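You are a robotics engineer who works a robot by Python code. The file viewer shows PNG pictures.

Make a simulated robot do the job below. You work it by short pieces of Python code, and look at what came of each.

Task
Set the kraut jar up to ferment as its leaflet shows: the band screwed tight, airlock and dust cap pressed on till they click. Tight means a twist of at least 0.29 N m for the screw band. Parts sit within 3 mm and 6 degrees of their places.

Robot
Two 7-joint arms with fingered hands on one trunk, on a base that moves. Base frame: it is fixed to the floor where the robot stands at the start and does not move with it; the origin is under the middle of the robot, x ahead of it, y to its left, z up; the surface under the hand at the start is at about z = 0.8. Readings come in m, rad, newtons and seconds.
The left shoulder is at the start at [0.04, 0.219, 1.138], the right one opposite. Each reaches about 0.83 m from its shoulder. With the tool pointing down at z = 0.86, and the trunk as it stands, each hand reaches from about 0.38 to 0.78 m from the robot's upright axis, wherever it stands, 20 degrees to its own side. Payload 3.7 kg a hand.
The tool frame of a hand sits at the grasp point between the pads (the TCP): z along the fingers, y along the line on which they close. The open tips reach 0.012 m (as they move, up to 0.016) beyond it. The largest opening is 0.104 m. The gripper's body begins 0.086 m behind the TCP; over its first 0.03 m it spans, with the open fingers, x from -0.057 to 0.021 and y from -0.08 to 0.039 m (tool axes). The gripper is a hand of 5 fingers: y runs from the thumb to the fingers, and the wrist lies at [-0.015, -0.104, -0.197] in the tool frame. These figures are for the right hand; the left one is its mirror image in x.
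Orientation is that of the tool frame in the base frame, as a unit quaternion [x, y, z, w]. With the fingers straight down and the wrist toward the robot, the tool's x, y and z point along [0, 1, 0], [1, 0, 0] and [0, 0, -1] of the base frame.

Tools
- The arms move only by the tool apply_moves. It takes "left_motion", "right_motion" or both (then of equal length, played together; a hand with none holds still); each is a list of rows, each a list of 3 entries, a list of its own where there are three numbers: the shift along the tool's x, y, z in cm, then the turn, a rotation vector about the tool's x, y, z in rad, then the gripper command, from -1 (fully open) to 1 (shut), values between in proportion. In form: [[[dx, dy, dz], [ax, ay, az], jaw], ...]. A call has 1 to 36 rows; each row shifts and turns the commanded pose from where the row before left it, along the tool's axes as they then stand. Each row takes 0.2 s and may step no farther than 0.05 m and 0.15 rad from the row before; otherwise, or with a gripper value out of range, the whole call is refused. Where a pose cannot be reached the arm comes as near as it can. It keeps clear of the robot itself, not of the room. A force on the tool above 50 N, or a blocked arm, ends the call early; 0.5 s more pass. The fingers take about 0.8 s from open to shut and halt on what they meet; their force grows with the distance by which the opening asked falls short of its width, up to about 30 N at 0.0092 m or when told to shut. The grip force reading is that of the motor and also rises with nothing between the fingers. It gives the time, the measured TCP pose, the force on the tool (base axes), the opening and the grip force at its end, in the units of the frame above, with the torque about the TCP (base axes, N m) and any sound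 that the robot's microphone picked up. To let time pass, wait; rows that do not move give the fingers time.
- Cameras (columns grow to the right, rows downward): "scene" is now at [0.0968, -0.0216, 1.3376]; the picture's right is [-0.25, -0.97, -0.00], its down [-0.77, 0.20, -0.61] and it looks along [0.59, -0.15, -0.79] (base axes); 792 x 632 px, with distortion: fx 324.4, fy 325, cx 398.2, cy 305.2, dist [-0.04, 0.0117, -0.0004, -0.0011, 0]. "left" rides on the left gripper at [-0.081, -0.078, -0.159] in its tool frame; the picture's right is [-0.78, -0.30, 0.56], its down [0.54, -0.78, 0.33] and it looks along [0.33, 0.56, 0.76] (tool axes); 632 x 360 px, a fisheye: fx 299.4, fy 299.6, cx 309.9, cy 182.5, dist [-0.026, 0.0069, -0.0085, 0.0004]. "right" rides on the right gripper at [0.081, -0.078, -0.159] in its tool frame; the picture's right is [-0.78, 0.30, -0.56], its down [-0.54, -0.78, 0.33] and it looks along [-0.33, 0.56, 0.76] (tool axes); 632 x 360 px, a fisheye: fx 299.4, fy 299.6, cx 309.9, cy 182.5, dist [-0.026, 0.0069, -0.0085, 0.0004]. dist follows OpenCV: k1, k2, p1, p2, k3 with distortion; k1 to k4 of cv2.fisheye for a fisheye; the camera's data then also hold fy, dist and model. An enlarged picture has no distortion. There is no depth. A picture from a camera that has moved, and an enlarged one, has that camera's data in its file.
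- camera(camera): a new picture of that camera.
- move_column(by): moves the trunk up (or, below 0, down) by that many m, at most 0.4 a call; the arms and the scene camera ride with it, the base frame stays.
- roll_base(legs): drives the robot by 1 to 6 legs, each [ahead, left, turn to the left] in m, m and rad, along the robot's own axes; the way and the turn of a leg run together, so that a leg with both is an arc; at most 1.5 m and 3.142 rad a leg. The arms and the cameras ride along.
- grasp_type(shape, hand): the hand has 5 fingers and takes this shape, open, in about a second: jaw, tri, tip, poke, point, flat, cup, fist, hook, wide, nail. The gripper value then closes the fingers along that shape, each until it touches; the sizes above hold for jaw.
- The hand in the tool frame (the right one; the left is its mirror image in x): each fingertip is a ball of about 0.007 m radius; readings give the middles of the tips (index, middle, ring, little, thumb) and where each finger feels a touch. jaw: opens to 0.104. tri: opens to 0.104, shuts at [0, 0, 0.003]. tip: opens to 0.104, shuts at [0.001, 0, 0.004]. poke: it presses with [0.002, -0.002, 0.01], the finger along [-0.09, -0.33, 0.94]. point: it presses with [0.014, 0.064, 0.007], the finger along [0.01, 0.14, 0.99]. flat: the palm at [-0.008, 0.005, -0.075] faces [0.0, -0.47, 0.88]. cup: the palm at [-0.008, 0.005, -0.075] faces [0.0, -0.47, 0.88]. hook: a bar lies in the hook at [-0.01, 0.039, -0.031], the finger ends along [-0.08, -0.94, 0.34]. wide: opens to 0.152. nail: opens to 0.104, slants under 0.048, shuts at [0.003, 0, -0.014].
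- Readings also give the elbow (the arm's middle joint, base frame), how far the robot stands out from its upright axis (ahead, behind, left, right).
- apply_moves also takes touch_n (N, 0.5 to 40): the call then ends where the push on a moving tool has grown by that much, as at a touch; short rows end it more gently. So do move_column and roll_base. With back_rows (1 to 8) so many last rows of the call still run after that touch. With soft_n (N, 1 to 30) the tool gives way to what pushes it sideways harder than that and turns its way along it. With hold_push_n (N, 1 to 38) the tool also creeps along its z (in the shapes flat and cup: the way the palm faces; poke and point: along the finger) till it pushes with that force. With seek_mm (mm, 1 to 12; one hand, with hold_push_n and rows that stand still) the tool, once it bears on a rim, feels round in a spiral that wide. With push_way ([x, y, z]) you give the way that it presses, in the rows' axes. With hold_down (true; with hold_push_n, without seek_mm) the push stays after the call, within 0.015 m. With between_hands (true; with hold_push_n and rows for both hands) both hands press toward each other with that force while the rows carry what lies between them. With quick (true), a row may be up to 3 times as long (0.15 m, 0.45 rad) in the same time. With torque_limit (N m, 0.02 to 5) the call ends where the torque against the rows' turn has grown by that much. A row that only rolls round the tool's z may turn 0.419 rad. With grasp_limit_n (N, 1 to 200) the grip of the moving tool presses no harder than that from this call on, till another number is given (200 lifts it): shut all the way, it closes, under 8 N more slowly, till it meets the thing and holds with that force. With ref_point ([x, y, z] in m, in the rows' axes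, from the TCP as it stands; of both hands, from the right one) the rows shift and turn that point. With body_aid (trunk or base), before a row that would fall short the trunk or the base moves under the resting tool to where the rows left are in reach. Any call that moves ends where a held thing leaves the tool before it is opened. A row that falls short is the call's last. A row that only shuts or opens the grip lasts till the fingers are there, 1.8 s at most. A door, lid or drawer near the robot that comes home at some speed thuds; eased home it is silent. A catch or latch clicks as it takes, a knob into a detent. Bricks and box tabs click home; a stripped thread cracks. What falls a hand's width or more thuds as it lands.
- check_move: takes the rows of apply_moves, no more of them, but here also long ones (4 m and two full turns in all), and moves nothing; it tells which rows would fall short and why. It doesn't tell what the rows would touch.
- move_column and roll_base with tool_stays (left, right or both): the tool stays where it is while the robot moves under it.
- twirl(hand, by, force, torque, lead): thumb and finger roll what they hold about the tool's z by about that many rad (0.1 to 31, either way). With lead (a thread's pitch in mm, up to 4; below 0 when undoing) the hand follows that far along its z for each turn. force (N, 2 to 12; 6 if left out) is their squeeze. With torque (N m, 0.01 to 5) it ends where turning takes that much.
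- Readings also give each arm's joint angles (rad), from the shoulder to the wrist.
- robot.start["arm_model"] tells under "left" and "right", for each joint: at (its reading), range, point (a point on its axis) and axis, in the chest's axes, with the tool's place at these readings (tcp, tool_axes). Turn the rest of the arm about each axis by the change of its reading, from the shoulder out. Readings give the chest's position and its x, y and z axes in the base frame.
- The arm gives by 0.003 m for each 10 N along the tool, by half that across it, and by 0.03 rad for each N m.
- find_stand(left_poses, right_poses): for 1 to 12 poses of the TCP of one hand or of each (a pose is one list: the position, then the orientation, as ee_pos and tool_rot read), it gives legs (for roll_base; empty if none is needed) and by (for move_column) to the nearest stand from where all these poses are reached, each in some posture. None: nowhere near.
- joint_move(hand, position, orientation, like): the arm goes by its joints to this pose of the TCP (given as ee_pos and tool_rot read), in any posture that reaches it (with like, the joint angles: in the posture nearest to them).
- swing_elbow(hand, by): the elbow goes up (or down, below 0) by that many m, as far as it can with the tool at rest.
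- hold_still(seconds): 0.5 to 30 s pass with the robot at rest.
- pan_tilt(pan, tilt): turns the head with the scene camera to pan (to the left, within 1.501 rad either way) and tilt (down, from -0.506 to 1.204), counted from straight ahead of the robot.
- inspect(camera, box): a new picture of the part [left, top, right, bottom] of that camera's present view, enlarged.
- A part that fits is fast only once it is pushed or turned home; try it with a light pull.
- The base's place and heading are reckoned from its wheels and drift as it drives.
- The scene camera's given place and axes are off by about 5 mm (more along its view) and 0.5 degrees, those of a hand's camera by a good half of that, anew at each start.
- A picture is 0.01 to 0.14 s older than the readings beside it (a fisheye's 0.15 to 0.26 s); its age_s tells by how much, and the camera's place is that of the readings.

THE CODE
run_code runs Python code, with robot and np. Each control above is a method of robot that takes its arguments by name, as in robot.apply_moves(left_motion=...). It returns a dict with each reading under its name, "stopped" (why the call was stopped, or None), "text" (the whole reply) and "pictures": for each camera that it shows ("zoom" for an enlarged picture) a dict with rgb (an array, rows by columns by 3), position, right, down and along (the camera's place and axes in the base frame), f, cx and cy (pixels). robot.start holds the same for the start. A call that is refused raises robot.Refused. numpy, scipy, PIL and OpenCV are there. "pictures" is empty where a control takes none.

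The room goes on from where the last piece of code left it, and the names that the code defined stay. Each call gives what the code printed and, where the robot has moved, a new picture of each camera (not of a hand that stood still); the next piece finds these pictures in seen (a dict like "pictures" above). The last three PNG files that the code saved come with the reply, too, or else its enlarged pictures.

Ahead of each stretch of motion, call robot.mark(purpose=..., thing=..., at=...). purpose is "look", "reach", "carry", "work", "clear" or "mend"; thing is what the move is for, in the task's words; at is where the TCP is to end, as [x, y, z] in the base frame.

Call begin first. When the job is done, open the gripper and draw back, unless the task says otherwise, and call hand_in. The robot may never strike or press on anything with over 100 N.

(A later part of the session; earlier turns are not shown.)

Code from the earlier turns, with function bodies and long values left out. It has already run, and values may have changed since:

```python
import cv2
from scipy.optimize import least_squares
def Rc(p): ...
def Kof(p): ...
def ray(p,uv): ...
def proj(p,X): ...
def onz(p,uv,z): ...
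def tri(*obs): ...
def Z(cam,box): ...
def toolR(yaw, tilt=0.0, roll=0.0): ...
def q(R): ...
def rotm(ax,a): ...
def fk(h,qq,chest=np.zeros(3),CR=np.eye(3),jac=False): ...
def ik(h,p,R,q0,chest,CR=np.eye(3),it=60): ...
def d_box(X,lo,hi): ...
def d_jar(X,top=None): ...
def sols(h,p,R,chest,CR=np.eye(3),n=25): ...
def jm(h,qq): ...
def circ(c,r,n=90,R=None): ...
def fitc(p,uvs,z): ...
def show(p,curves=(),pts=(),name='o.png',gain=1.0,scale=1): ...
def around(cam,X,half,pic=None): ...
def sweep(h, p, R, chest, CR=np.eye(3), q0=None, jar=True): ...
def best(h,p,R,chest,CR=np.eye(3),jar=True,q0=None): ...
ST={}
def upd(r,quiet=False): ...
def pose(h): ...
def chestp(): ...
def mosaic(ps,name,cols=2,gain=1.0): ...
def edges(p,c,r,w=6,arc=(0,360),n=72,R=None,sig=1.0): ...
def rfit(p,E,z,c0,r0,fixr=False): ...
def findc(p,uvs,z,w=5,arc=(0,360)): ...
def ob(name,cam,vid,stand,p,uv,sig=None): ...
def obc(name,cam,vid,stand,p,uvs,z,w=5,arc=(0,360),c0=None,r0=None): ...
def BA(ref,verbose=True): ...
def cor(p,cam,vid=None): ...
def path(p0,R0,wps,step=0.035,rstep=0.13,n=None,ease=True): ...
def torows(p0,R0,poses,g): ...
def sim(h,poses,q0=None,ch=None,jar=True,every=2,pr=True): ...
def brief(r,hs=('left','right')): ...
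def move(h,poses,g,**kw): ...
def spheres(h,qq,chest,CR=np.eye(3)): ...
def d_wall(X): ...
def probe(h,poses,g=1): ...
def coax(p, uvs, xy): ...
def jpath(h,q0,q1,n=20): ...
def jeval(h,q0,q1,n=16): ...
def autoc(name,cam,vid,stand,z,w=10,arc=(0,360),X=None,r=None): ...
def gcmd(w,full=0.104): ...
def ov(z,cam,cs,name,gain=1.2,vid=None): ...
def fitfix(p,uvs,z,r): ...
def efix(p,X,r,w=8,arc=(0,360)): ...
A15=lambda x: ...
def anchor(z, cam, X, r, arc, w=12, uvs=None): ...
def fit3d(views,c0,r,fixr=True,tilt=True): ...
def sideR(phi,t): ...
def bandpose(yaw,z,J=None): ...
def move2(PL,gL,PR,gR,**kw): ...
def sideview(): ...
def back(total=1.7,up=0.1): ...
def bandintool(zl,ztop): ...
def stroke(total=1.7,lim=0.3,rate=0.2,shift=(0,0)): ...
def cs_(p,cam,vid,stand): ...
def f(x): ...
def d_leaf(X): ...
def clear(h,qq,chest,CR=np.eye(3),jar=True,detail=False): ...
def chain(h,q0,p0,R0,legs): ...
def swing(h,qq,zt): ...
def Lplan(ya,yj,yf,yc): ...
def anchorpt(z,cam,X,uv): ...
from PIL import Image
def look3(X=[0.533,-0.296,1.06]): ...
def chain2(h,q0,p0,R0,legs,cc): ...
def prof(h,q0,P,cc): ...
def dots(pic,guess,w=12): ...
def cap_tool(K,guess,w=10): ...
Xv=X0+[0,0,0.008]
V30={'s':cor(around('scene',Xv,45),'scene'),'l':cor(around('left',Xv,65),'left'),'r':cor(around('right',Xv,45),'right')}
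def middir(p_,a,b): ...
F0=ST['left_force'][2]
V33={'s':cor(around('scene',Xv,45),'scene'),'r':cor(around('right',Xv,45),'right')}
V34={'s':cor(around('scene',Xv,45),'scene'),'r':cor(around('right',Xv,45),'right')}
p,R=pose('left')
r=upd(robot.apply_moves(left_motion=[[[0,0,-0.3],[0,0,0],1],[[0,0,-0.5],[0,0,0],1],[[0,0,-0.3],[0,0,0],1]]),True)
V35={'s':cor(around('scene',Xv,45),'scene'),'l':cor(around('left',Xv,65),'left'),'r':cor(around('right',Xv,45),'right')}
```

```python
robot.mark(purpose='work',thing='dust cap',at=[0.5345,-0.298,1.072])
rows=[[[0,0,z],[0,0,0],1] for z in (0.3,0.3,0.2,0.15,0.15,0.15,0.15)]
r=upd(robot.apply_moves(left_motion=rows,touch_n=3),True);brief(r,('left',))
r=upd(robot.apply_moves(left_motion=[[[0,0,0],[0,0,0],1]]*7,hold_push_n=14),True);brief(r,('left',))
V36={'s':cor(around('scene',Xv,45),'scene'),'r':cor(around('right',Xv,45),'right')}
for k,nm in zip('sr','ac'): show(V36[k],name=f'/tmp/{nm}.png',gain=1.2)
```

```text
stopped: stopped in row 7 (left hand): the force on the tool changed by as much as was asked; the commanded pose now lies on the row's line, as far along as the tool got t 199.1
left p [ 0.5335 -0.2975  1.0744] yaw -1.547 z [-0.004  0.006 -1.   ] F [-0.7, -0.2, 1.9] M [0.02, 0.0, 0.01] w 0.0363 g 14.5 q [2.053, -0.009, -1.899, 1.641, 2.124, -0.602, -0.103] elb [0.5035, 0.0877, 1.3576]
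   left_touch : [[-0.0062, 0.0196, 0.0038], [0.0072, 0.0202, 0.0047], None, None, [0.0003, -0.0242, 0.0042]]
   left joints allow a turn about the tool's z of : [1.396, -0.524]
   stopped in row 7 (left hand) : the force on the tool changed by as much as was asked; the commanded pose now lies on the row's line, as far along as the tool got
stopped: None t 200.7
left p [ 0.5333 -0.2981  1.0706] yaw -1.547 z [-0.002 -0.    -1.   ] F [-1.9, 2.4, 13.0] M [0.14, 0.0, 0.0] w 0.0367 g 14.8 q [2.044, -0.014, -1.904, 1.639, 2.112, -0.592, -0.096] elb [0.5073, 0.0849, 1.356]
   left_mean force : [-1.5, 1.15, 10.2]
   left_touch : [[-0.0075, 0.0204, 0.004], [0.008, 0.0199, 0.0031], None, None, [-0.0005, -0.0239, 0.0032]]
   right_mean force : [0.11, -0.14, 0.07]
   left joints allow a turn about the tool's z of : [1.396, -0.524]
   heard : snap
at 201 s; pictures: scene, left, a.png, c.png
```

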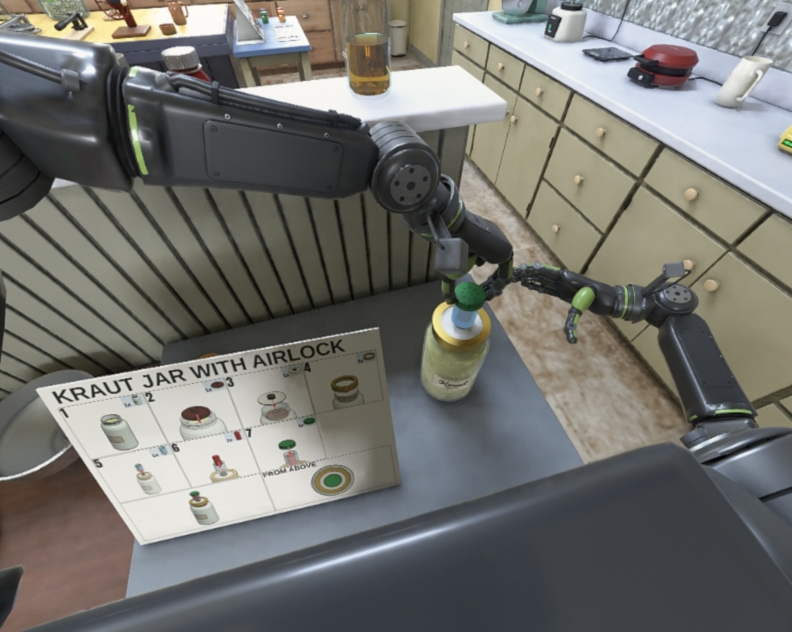

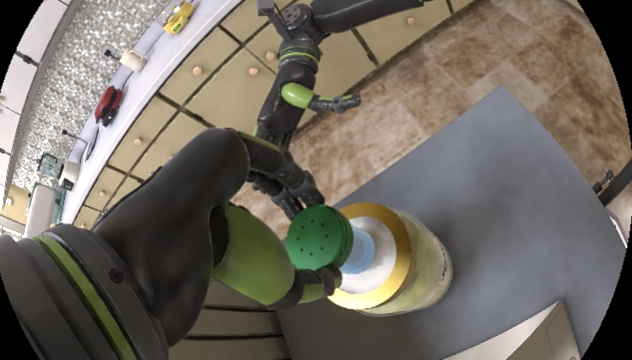

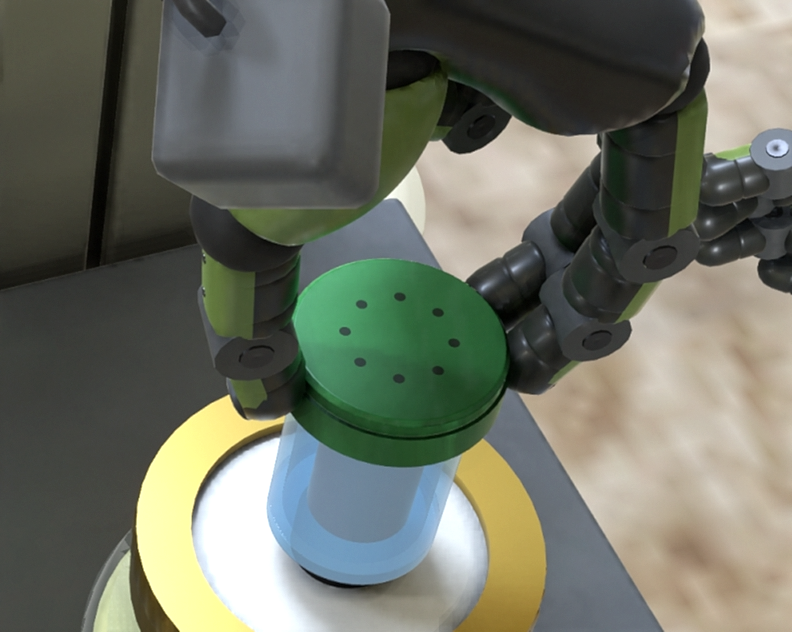

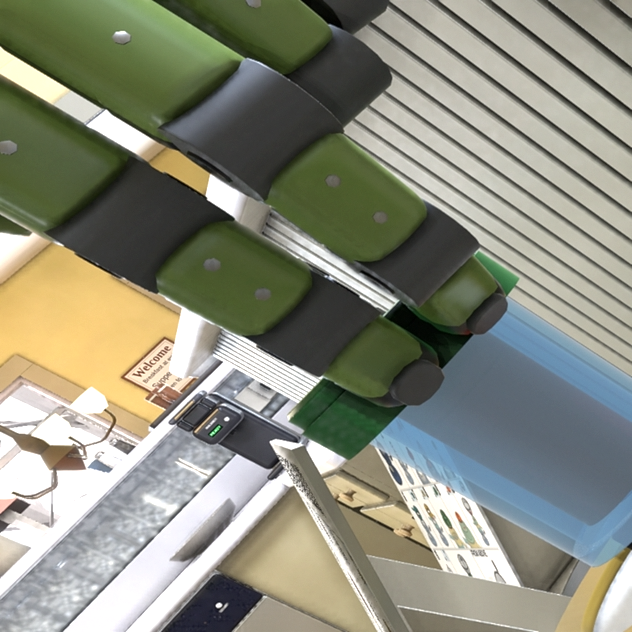

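```python
Z0=[[0,0,0],[0,0,0],1]
r=upd(robot.apply_moves(left_motion=[[[0,0,-0.3],[0,0,0],1],[[0,0,-0.3],[0,0,0],1],[[0,0,-0.15],[0,0,0],1],Z0,Z0]),True);brief(r,('left',))
for i in range(3):
    F0=ST['left_force'][2]
    if F0<-0.9 or 'pop' in r['text']: break
    dz=float(np.clip((F0+1.5)/2.4,0.5,2.0))
    r=upd(robot.apply_moves(left_motion=[[[0,0,-dz/10],[0,0,0],1],Z0,Z0]),True);print('dz',dz);brief(r,('left',))
V37={'s':cor(around('scene',Xv,45),'scene'),'r':cor(around('right',Xv,45),'right')}
for k,nm in zip('sr','ac'): show(V37[k],name=f'/tmp/{nm}.png',gain=1.2)
```

```text
stopped: None t 201.7
left p [ 0.534  -0.2984  1.0718] yaw -1.547 z [-0.004  0.006 -1.   ] F [-0.5, 0.5, 3.4] M [0.08, 0.02, 0.02] w 0.0368 g 15.2 q [2.046, -0.01, -1.897, 1.641, 2.112, -0.602, -0.096] elb [0.5067, 0.0888, 1.3586]
   left_mean force : [-1.09, 0.7, 3.42]
   left_touch : [[-0.0075, 0.0196, 0.0037], [0.0073, 0.02, 0.0045], None, None, [-0.0002, -0.0244, 0.0027]]
   right_mean force : [-0.44, -0.11, -0.02]
   left joints allow a turn about the tool's z of : [1.396, -0.524]
dz 2.0
stopped: None t 202.4
left p [ 0.535  -0.2967  1.0727] yaw -1.547 z [-0.004  0.006 -1.   ] F [-1.6, -0.1, -1.1] M [0.11, -0.04, 0.0] w 0.036 g 15.1 q [2.047, -0.01, -1.895, 1.641, 2.114, -0.607, -0.096] elb [0.5058, 0.0903, 1.3562]
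   left_mean force : [-1.41, -0.38, 0.03]
   left_touch : [[-0.0073, 0.0202, 0.0045], [0.0076, 0.0194, 0.0047], None, None, [-0.0002, -0.0238, 0.0044]]
   right_mean force : [-0.31, -0.01, -0.32]
   left joints allow a turn about the tool's z of : [1.396, -0.524]
at 202 s; pictures: scene, a.png, c.png
```

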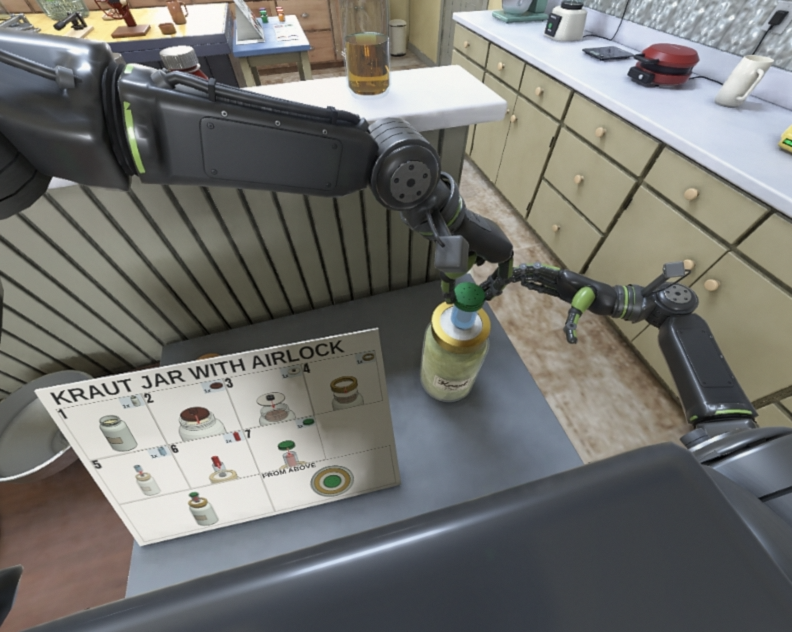

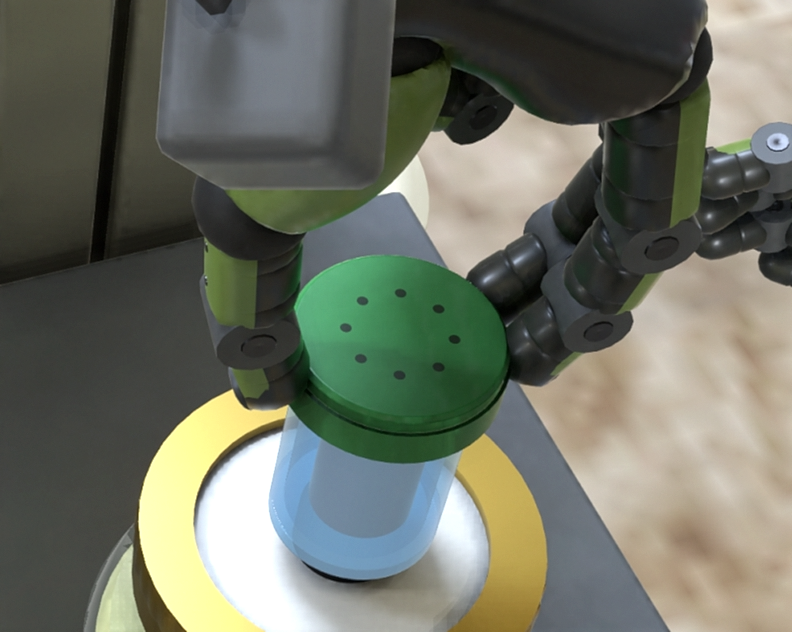

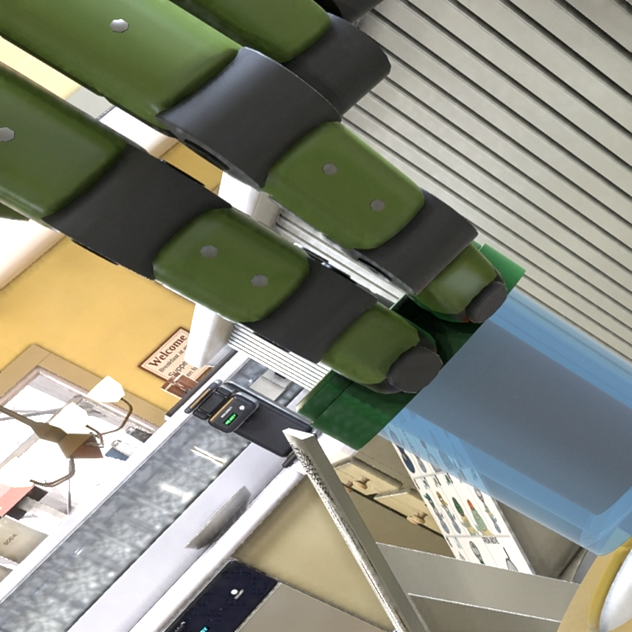

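```python
r=upd(robot.apply_moves(left_motion=[[[0,0,-0.07],[0,0,0],1],Z0,Z0,Z0]),True);brief(r,('left',));print('heard' in r['text'])
S38=cor(around('scene',Xv,45),'scene')
G=[(400,293),(438,309),(454,339),(438,367),(399,375),(360,358),(345,328),(362,300)]
for nm,pic in (('seated 3N',V33['s']),('0N',V37['s']),('pull',S38)):
    d=dots(pic,G,9);Ps=np.array([onz(pic,u,1.073) for u in d]);print(nm,d.mean(0).round(1),Ps.mean(0).round(4))
show(S38,name='/tmp/a.png',gain=1.2)
```

```text
stopped: None t 203.5
left p [ 0.5351 -0.2966  1.0732] yaw -1.547 z [-0.004  0.006 -1.   ] F [-1.4, -0.2, -4.3] M [0.09, 0.01, -0.04] w 0.0359 g 15.1 q [2.047, -0.009, -1.894, 1.641, 2.114, -0.609, -0.096] elb [0.5058, 0.0903, 1.3562]
   left_mean force : [-1.56, -0.66, -4.49]
   left_touch : [[-0.0071, 0.0198, 0.0032], [0.0079, 0.0199, 0.0043], None, None, [0.0, -0.0242, 0.0039]]
   right_mean force : [0.01, 0.2, -0.14]
   left joints allow a turn about the tool's z of : [1.396, -0.524]
False
seated 3N [400.5 332.8] [ 0.5329 -0.2956  1.073 ]
0N [399.7 333.4] [ 0.5329 -0.2956  1.073 ]
pull [399.8 333.9] [ 0.533  -0.2956  1.073 ]
at 204 s; pictures: scene, a.png
```

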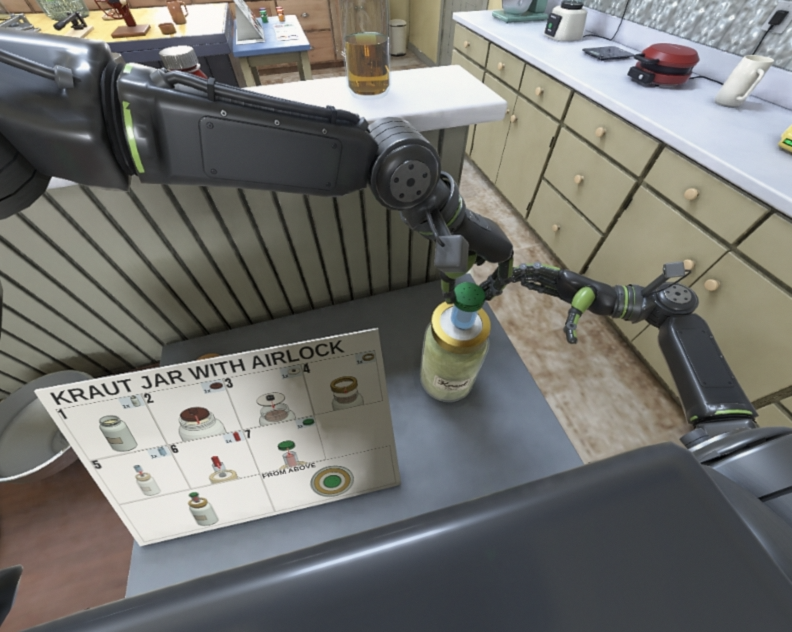

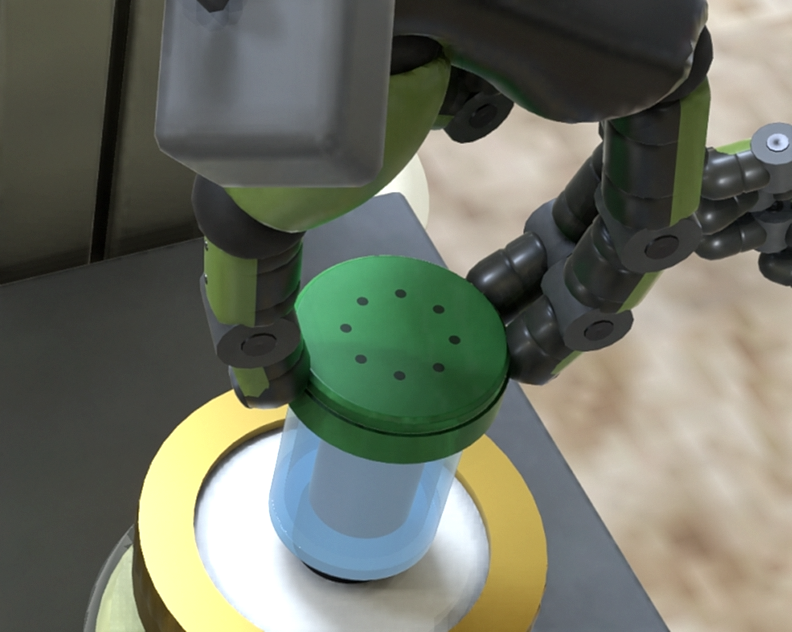

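```python
robot.mark(purpose='clear',thing='dust cap',at=[0.535,-0.297,1.12])
r=upd(robot.apply_moves(left_motion=[[[0,0,0.14],[0,0,0],1],[[0,0,0],[0,0,0],gcmd(0.075)]]),True);brief(r,('left',));print('heard' in r['text'])
S39=cor(around('scene',Xv,45),'scene')
d=dots(S39,G,9);print(np.array([onz(S39,u,1.073) for u in d]).mean(0).round(4))
show(S39,name='/tmp/a.png',gain=1.2)
c,CR=chestp();p,R=pose('left')
P=path(p,R,[(p+[0,0,0.04],R),(np.array([0.53,-0.24,1.165]),R),(np.array([0.53,-0.12,1.19]),R)],step=0.035)
qe=prof('left',np.array(ST['left_joint angles']),P,c)
pr,Rr=pose('right');print(pr,Rr.round(2))
```

```text
stopped: None t 205.8
left p [ 0.533  -0.2969  1.074 ] yaw -1.549 z [-0.004  0.004 -1.   ] F [0.9, 0.5, 0.0] M [0.02, -0.02, 0.0] w 0.0771 g 0.1 q [2.047, -0.007, -1.895, 1.648, 2.108, -0.602, -0.093] elb [0.5075, 0.0882, 1.3574]
   left joints allow a turn about the tool's z of : [1.396, -0.524]
False
[ 0.5328 -0.2956  1.073 ]
[ 0.533 -0.297  1.087] [ 2.06 -0.01 -1.87  1.63  2.13 -0.64 -0.1 ] leaf 0.095 3 [ 0.53 -0.25  1.14] {}
[ 0.533 -0.297  1.111] [ 2.08  0.   -1.83  1.61  2.17 -0.69 -0.12] leaf 0.111 3 [ 0.53 -0.25  1.16] {}
[ 0.532 -0.284  1.138] [ 2.12  0.05 -1.79  1.62  2.2  -0.75 -0.13] leaf 0.124 3 [ 0.53 -0.24  1.19] {}
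[ 0.53  -0.252  1.159] [ 2.15  0.15 -1.76  1.69  2.23 -0.8  -0.15] leaf 0.13 3 [ 0.53 -0.21  1.21] {}
[ 0.53  -0.223  1.171] [ 2.16  0.25 -1.74  1.75  2.24 -0.83 -0.17] leaf 0.136 3 [ 0.53 -0.18  1.22] {}
[ 0.53  -0.193  1.181] [ 2.17  0.34 -1.73  1.8   2.26 -0.87 -0.2 ] leaf 0.132 3 [ 0.55 -0.22  1.22] {}
[ 0.53  -0.159  1.187] [ 2.18  0.44 -1.72  1.85  2.28 -0.91 -0.24] leaf 0.13 3 [ 0.55 -0.19  1.23] {}
[ 0.53  -0.133  1.19 ] [ 2.18  0.53 -1.72  1.89  2.29 -0.94 -0.27] leaf 0.13 3 [ 0.55 -0.16  1.23] {}
[ 0.53 -0.12  1.19] [ 2.18  0.57 -1.72  1.91  2.29 -0.96 -0.29] leaf 0.13 3 [ 0.55 -0.15  1.23] {}
[ 0.5595 -0.4513  0.9603] [[-0.04  0.99 -0.14]
 [ 0.24  0.15  0.96]
 [ 0.97  0.   -0.24]]
at 206 s; pictures: scene, left, a.png
```

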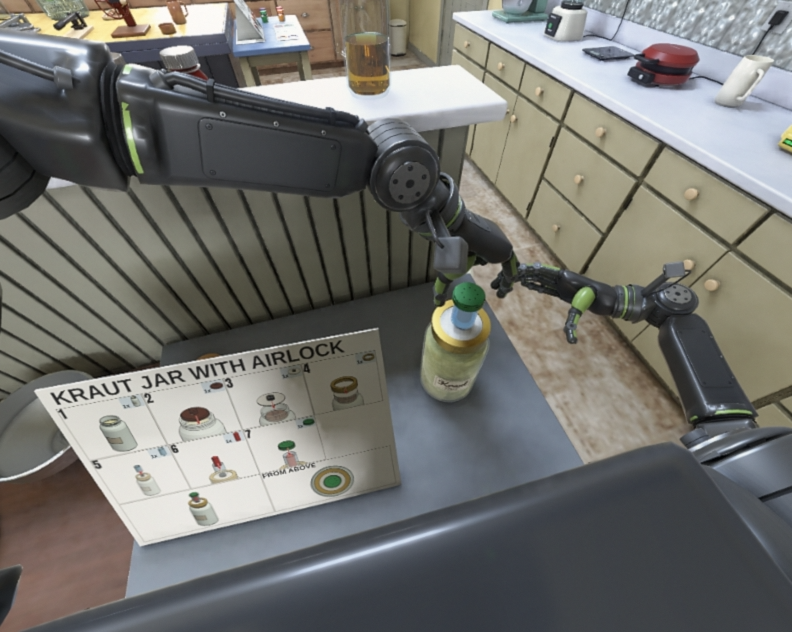

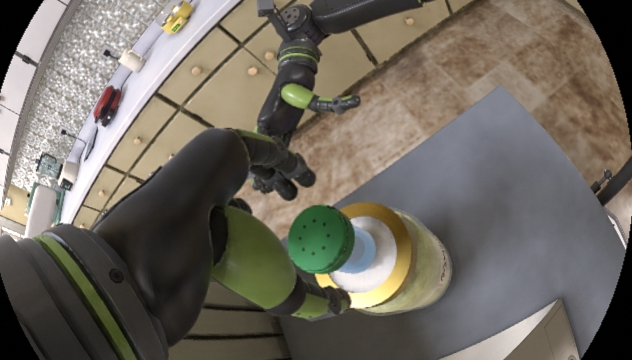

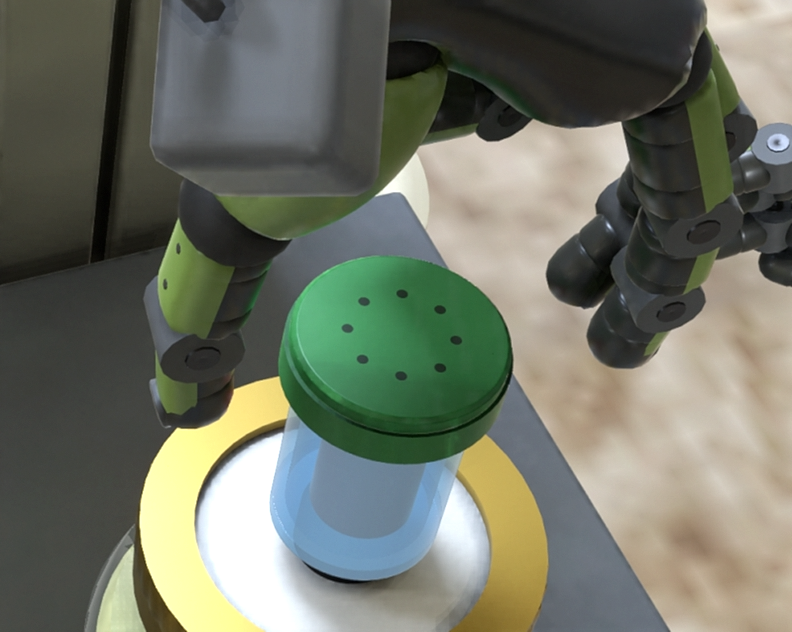

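```python
robot.mark(purpose='clear',thing='dust cap',at=[0.53,-0.12,1.19])
gs=list(np.interp(np.arange(len(P)),[0,3],[gcmd(0.08),-1]))
r=move('left',P,gs);print('heard' in r['text'])
Xj=np.array([0.534,-0.297,1.0])
Vf={'s':cor(around('scene',Xj,70),'scene'),'l':cor(around('left',Xj,60),'left'),'r':cor(around('right',[0.534,-0.297,1.02],80),'right')}
for k,nm in zip('slr','abc'): show(Vf[k],name=f'/tmp/{nm}.png',gain=1.2)
```

```text
stopped: None t 207.9
left p [ 0.5313 -0.1183  1.191 ] yaw -1.549 z [-0.004  0.002 -1.   ] F [-0.8, 0.6, 0.2] M [0.0, 0.02, -0.01] w 0.1007 g 0.1 q [2.18, 0.576, -1.714, 1.92, 2.286, -0.963, -0.29] elb [0.4486, 0.2671, 1.3747]
   left joints allow a turn about the tool's z of : [2.618, -2.443]
False
at 208 s; pictures: scene, left, a.png, b.png, c.png
```

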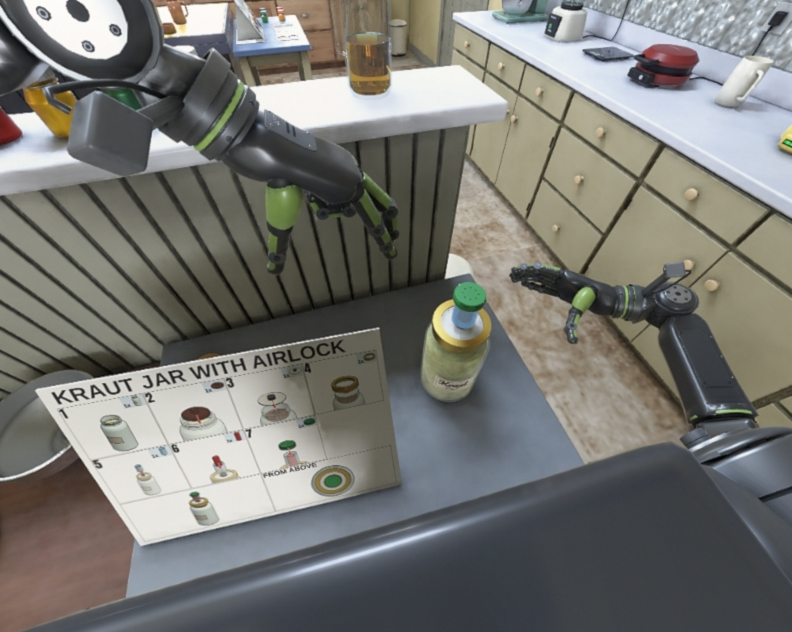

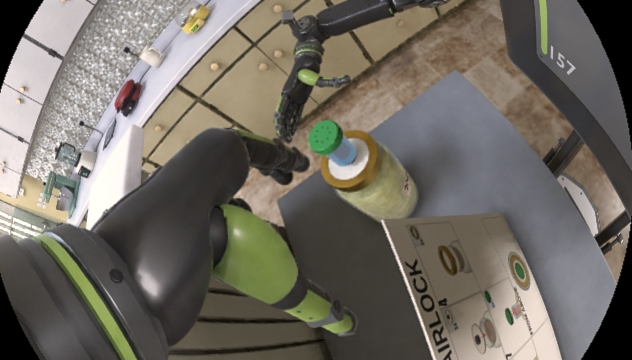

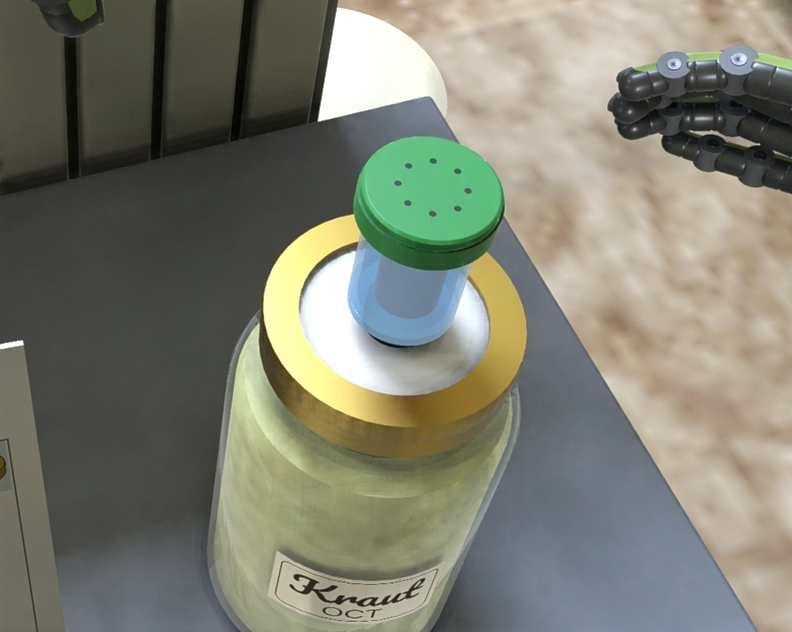

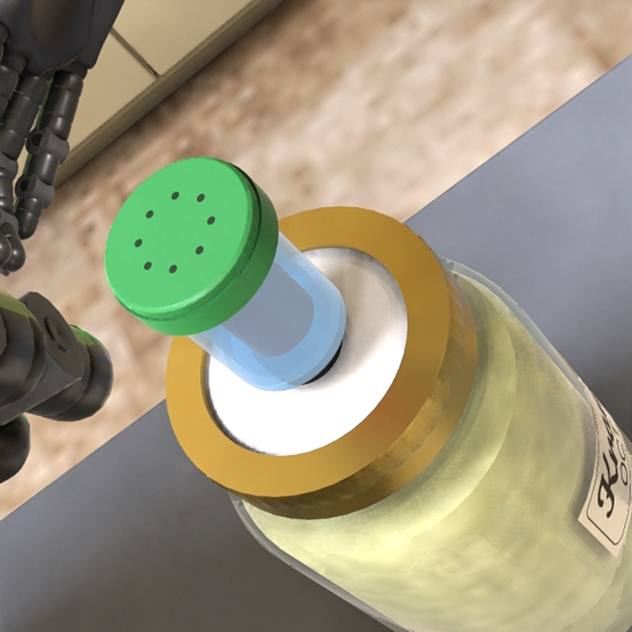

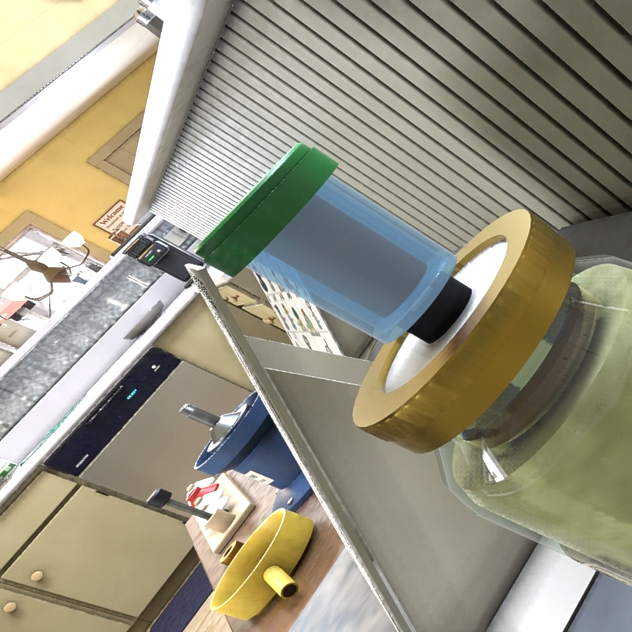

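```python
L=Z('scene',[30,320,410,560]);Image.fromarray(L['rgb']).save('/tmp/a.png')
Rz=cor(around('right',[0.534,-0.297,1.035],58),'right');show(Rz,name='/tmp/b.png',gain=1.2)
s=Vf['s'];l=Vf['l']
ds=dots(s,[(433,161),(458,171),(468,191),(458,209),(433,213),(407,203),(398,183),(408,166)],6)
dl=dots(l,[(175,195),(200,198),(211,220),(199,250),(173,269),(148,266),(138,243),(150,214)],6)
print('cap',fit3d([(s,ds),(l,dl)],[0.533,-0.296,1.073],0.011))
print('cap scene',np.array([onz(s,u,1.073) for u in ds]).mean(0).round(4),'band scene',efix(s,[0.533,-0.297,0.993],0.0325,w=15))
# has the airlock moved against the band since before the cap went on?
a=V30['s']['rgb'].astype(np.float32).mean(2);b=S39['rgb'].astype(np.float32).mean(2)
for nm,(x0,y0,x1,y1) in (('airlock foot',(265,500,440,595)),('band',(470,480,560,630))):
    print(nm,np.round(cv2.phaseCorrelate(a[y0:y1,x0:x1].copy(),b[y0:y1,x0:x1].copy(),cv2.createHanningWindow((x1-x0,y1-y0),cv2.CV_32F))[0],2))
```

```text
cap (array([ 0.5365, -0.2978,  1.0667, -0.0908, -0.1095,  0.011 ]), 0.00102)
cap scene [ 0.5328 -0.2957  1.073 ] band scene (array([ 0.5371, -0.297 ]), 0.74)
airlock foot [-0.18  1.28]
band [-0.62  0.56]
at 208 s; pictures: a.png, b.png
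```

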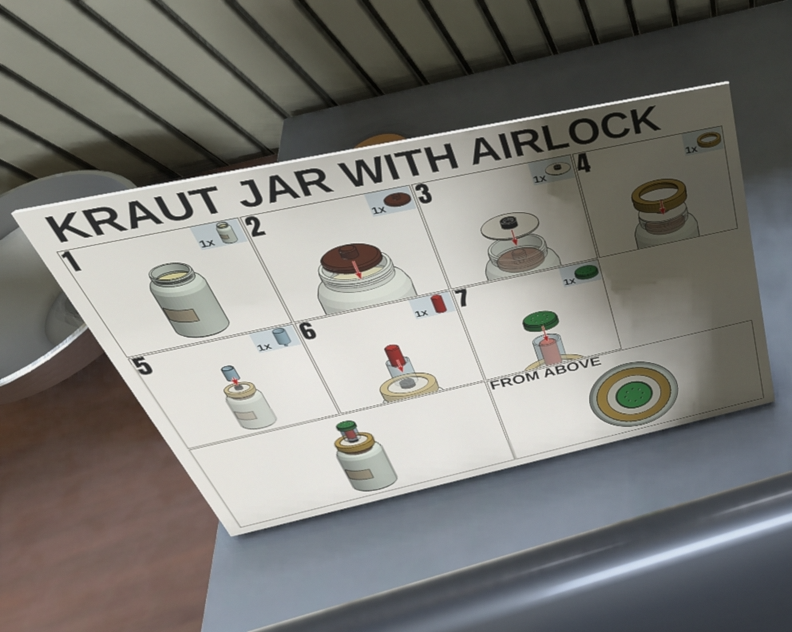

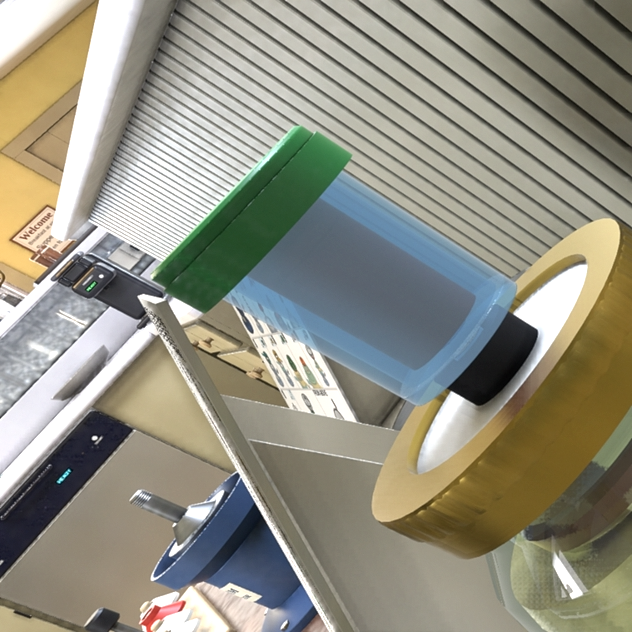

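```python
def pnp(K,d):
    o=np.array(K['position']);D=np.array([ray(K,u)[1] for u in d])
    def f(x):
        n=np.array([x[3],x[4],1.]);n/=np.linalg.norm(n);X=o+D*(((x[:3]-o)@n)/(D@n))[:,None]
        return np.r_[np.linalg.norm(X-x[:3],axis=1)-0.011,X.mean(0)-x[:3]]
    s_=least_squares(f,[0.533,-0.296,1.073,0,0],x_scale=[1e-3]*3+[.02]*2);return s_.x[:3].round(4),np.degrees(s_.x[3:]).round(1),float(np.abs(s_.fun).max().round(5))
Xc=np.array([0.533,-0.296,1.073])
for cam,half,old,dd in (('scene',30,s,ds),('left',25,l,dl)):
    K=cor(around(cam,Xc,half),cam);g=proj(K,np.array([onz(old,u,1.073) for u in dd]))
    d=dots(K,g,16);print(cam,pnp(K,d))
print('band by height',[(z,efix(s,[0.534,-0.297,z],0.0325,w=15)) for z in (0.993,0.996,0.999)])
# side view: centres of cap, airlock foot, grommet and band along the line across the view
def across(a,b):
    o,dm,h=middir(Rz,a,b);X=o+dm*(-0.297-o[1])/dm[1];return X.round(4),round(float(np.linalg.norm(X-o)*np.sin(h)),4)
for nm,a,b in (('cap skirt',(203,313),(352,157)),('airlock foot',(414,406),(516,284)),('float foot',(402,367),(476,297)),('band top',(376,519),(614,219))): print(nm,across(a,b))
```

```text
scene (array([ 0.5329, -0.2959,  1.0727]), array([0.2, 0. ]), 1e-05)
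left (array([ 0.534 , -0.2924,  1.0714]), array([-0. , -0.4]), 1e-05)
band by height [(0.993, (array([ 0.5368, -0.2992]), 0.72)), (0.996, (array([ 0.5352, -0.2978]), 0.76)), (0.999, (array([ 0.5335, -0.2963]), 0.83))]
cap skirt (array([ 0.5347, -0.297 ,  1.058 ]), 0.023)
airlock foot (array([ 0.5347, -0.297 ,  1.0089]), 0.019)
float foot (array([ 0.5339, -0.297 ,  1.016 ]), 0.0118)
band top (array([ 0.5359, -0.297 ,  0.9991]), 0.0463)
at 208 s; pictures: 452_zoom.png, 454_zoom.png
```

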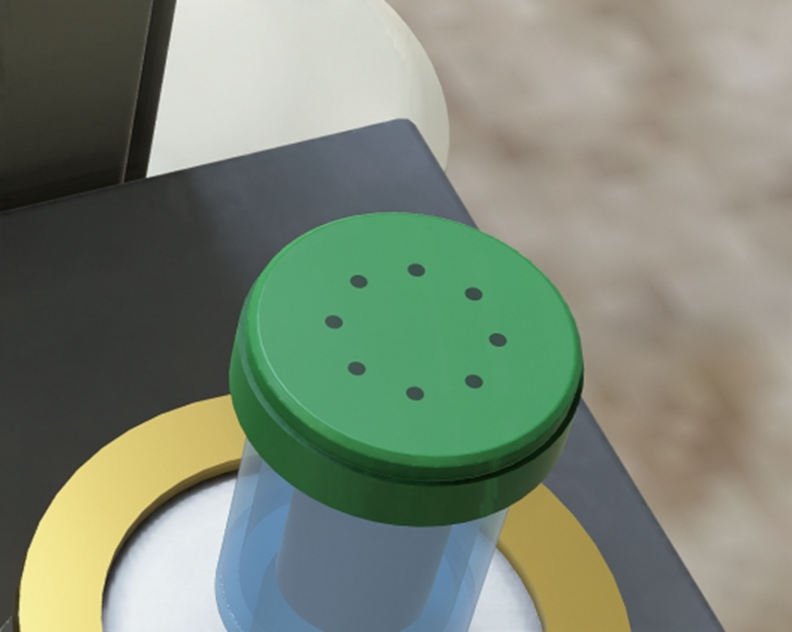

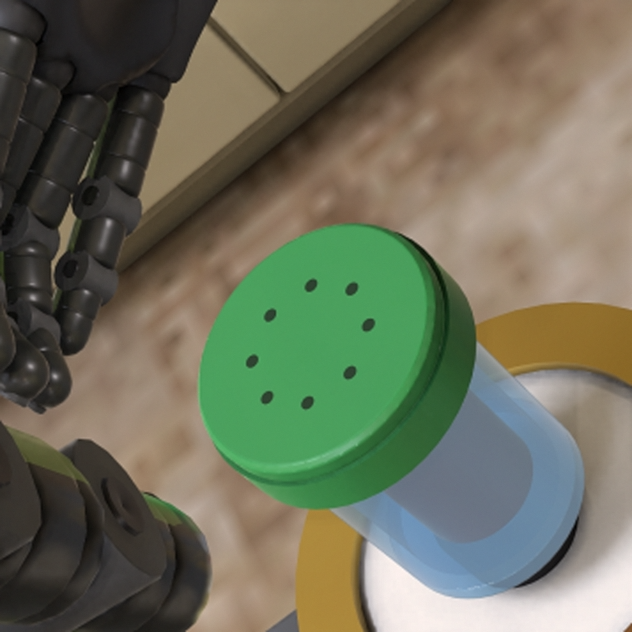

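Request:
hand_in()

```text
Handed in.
```

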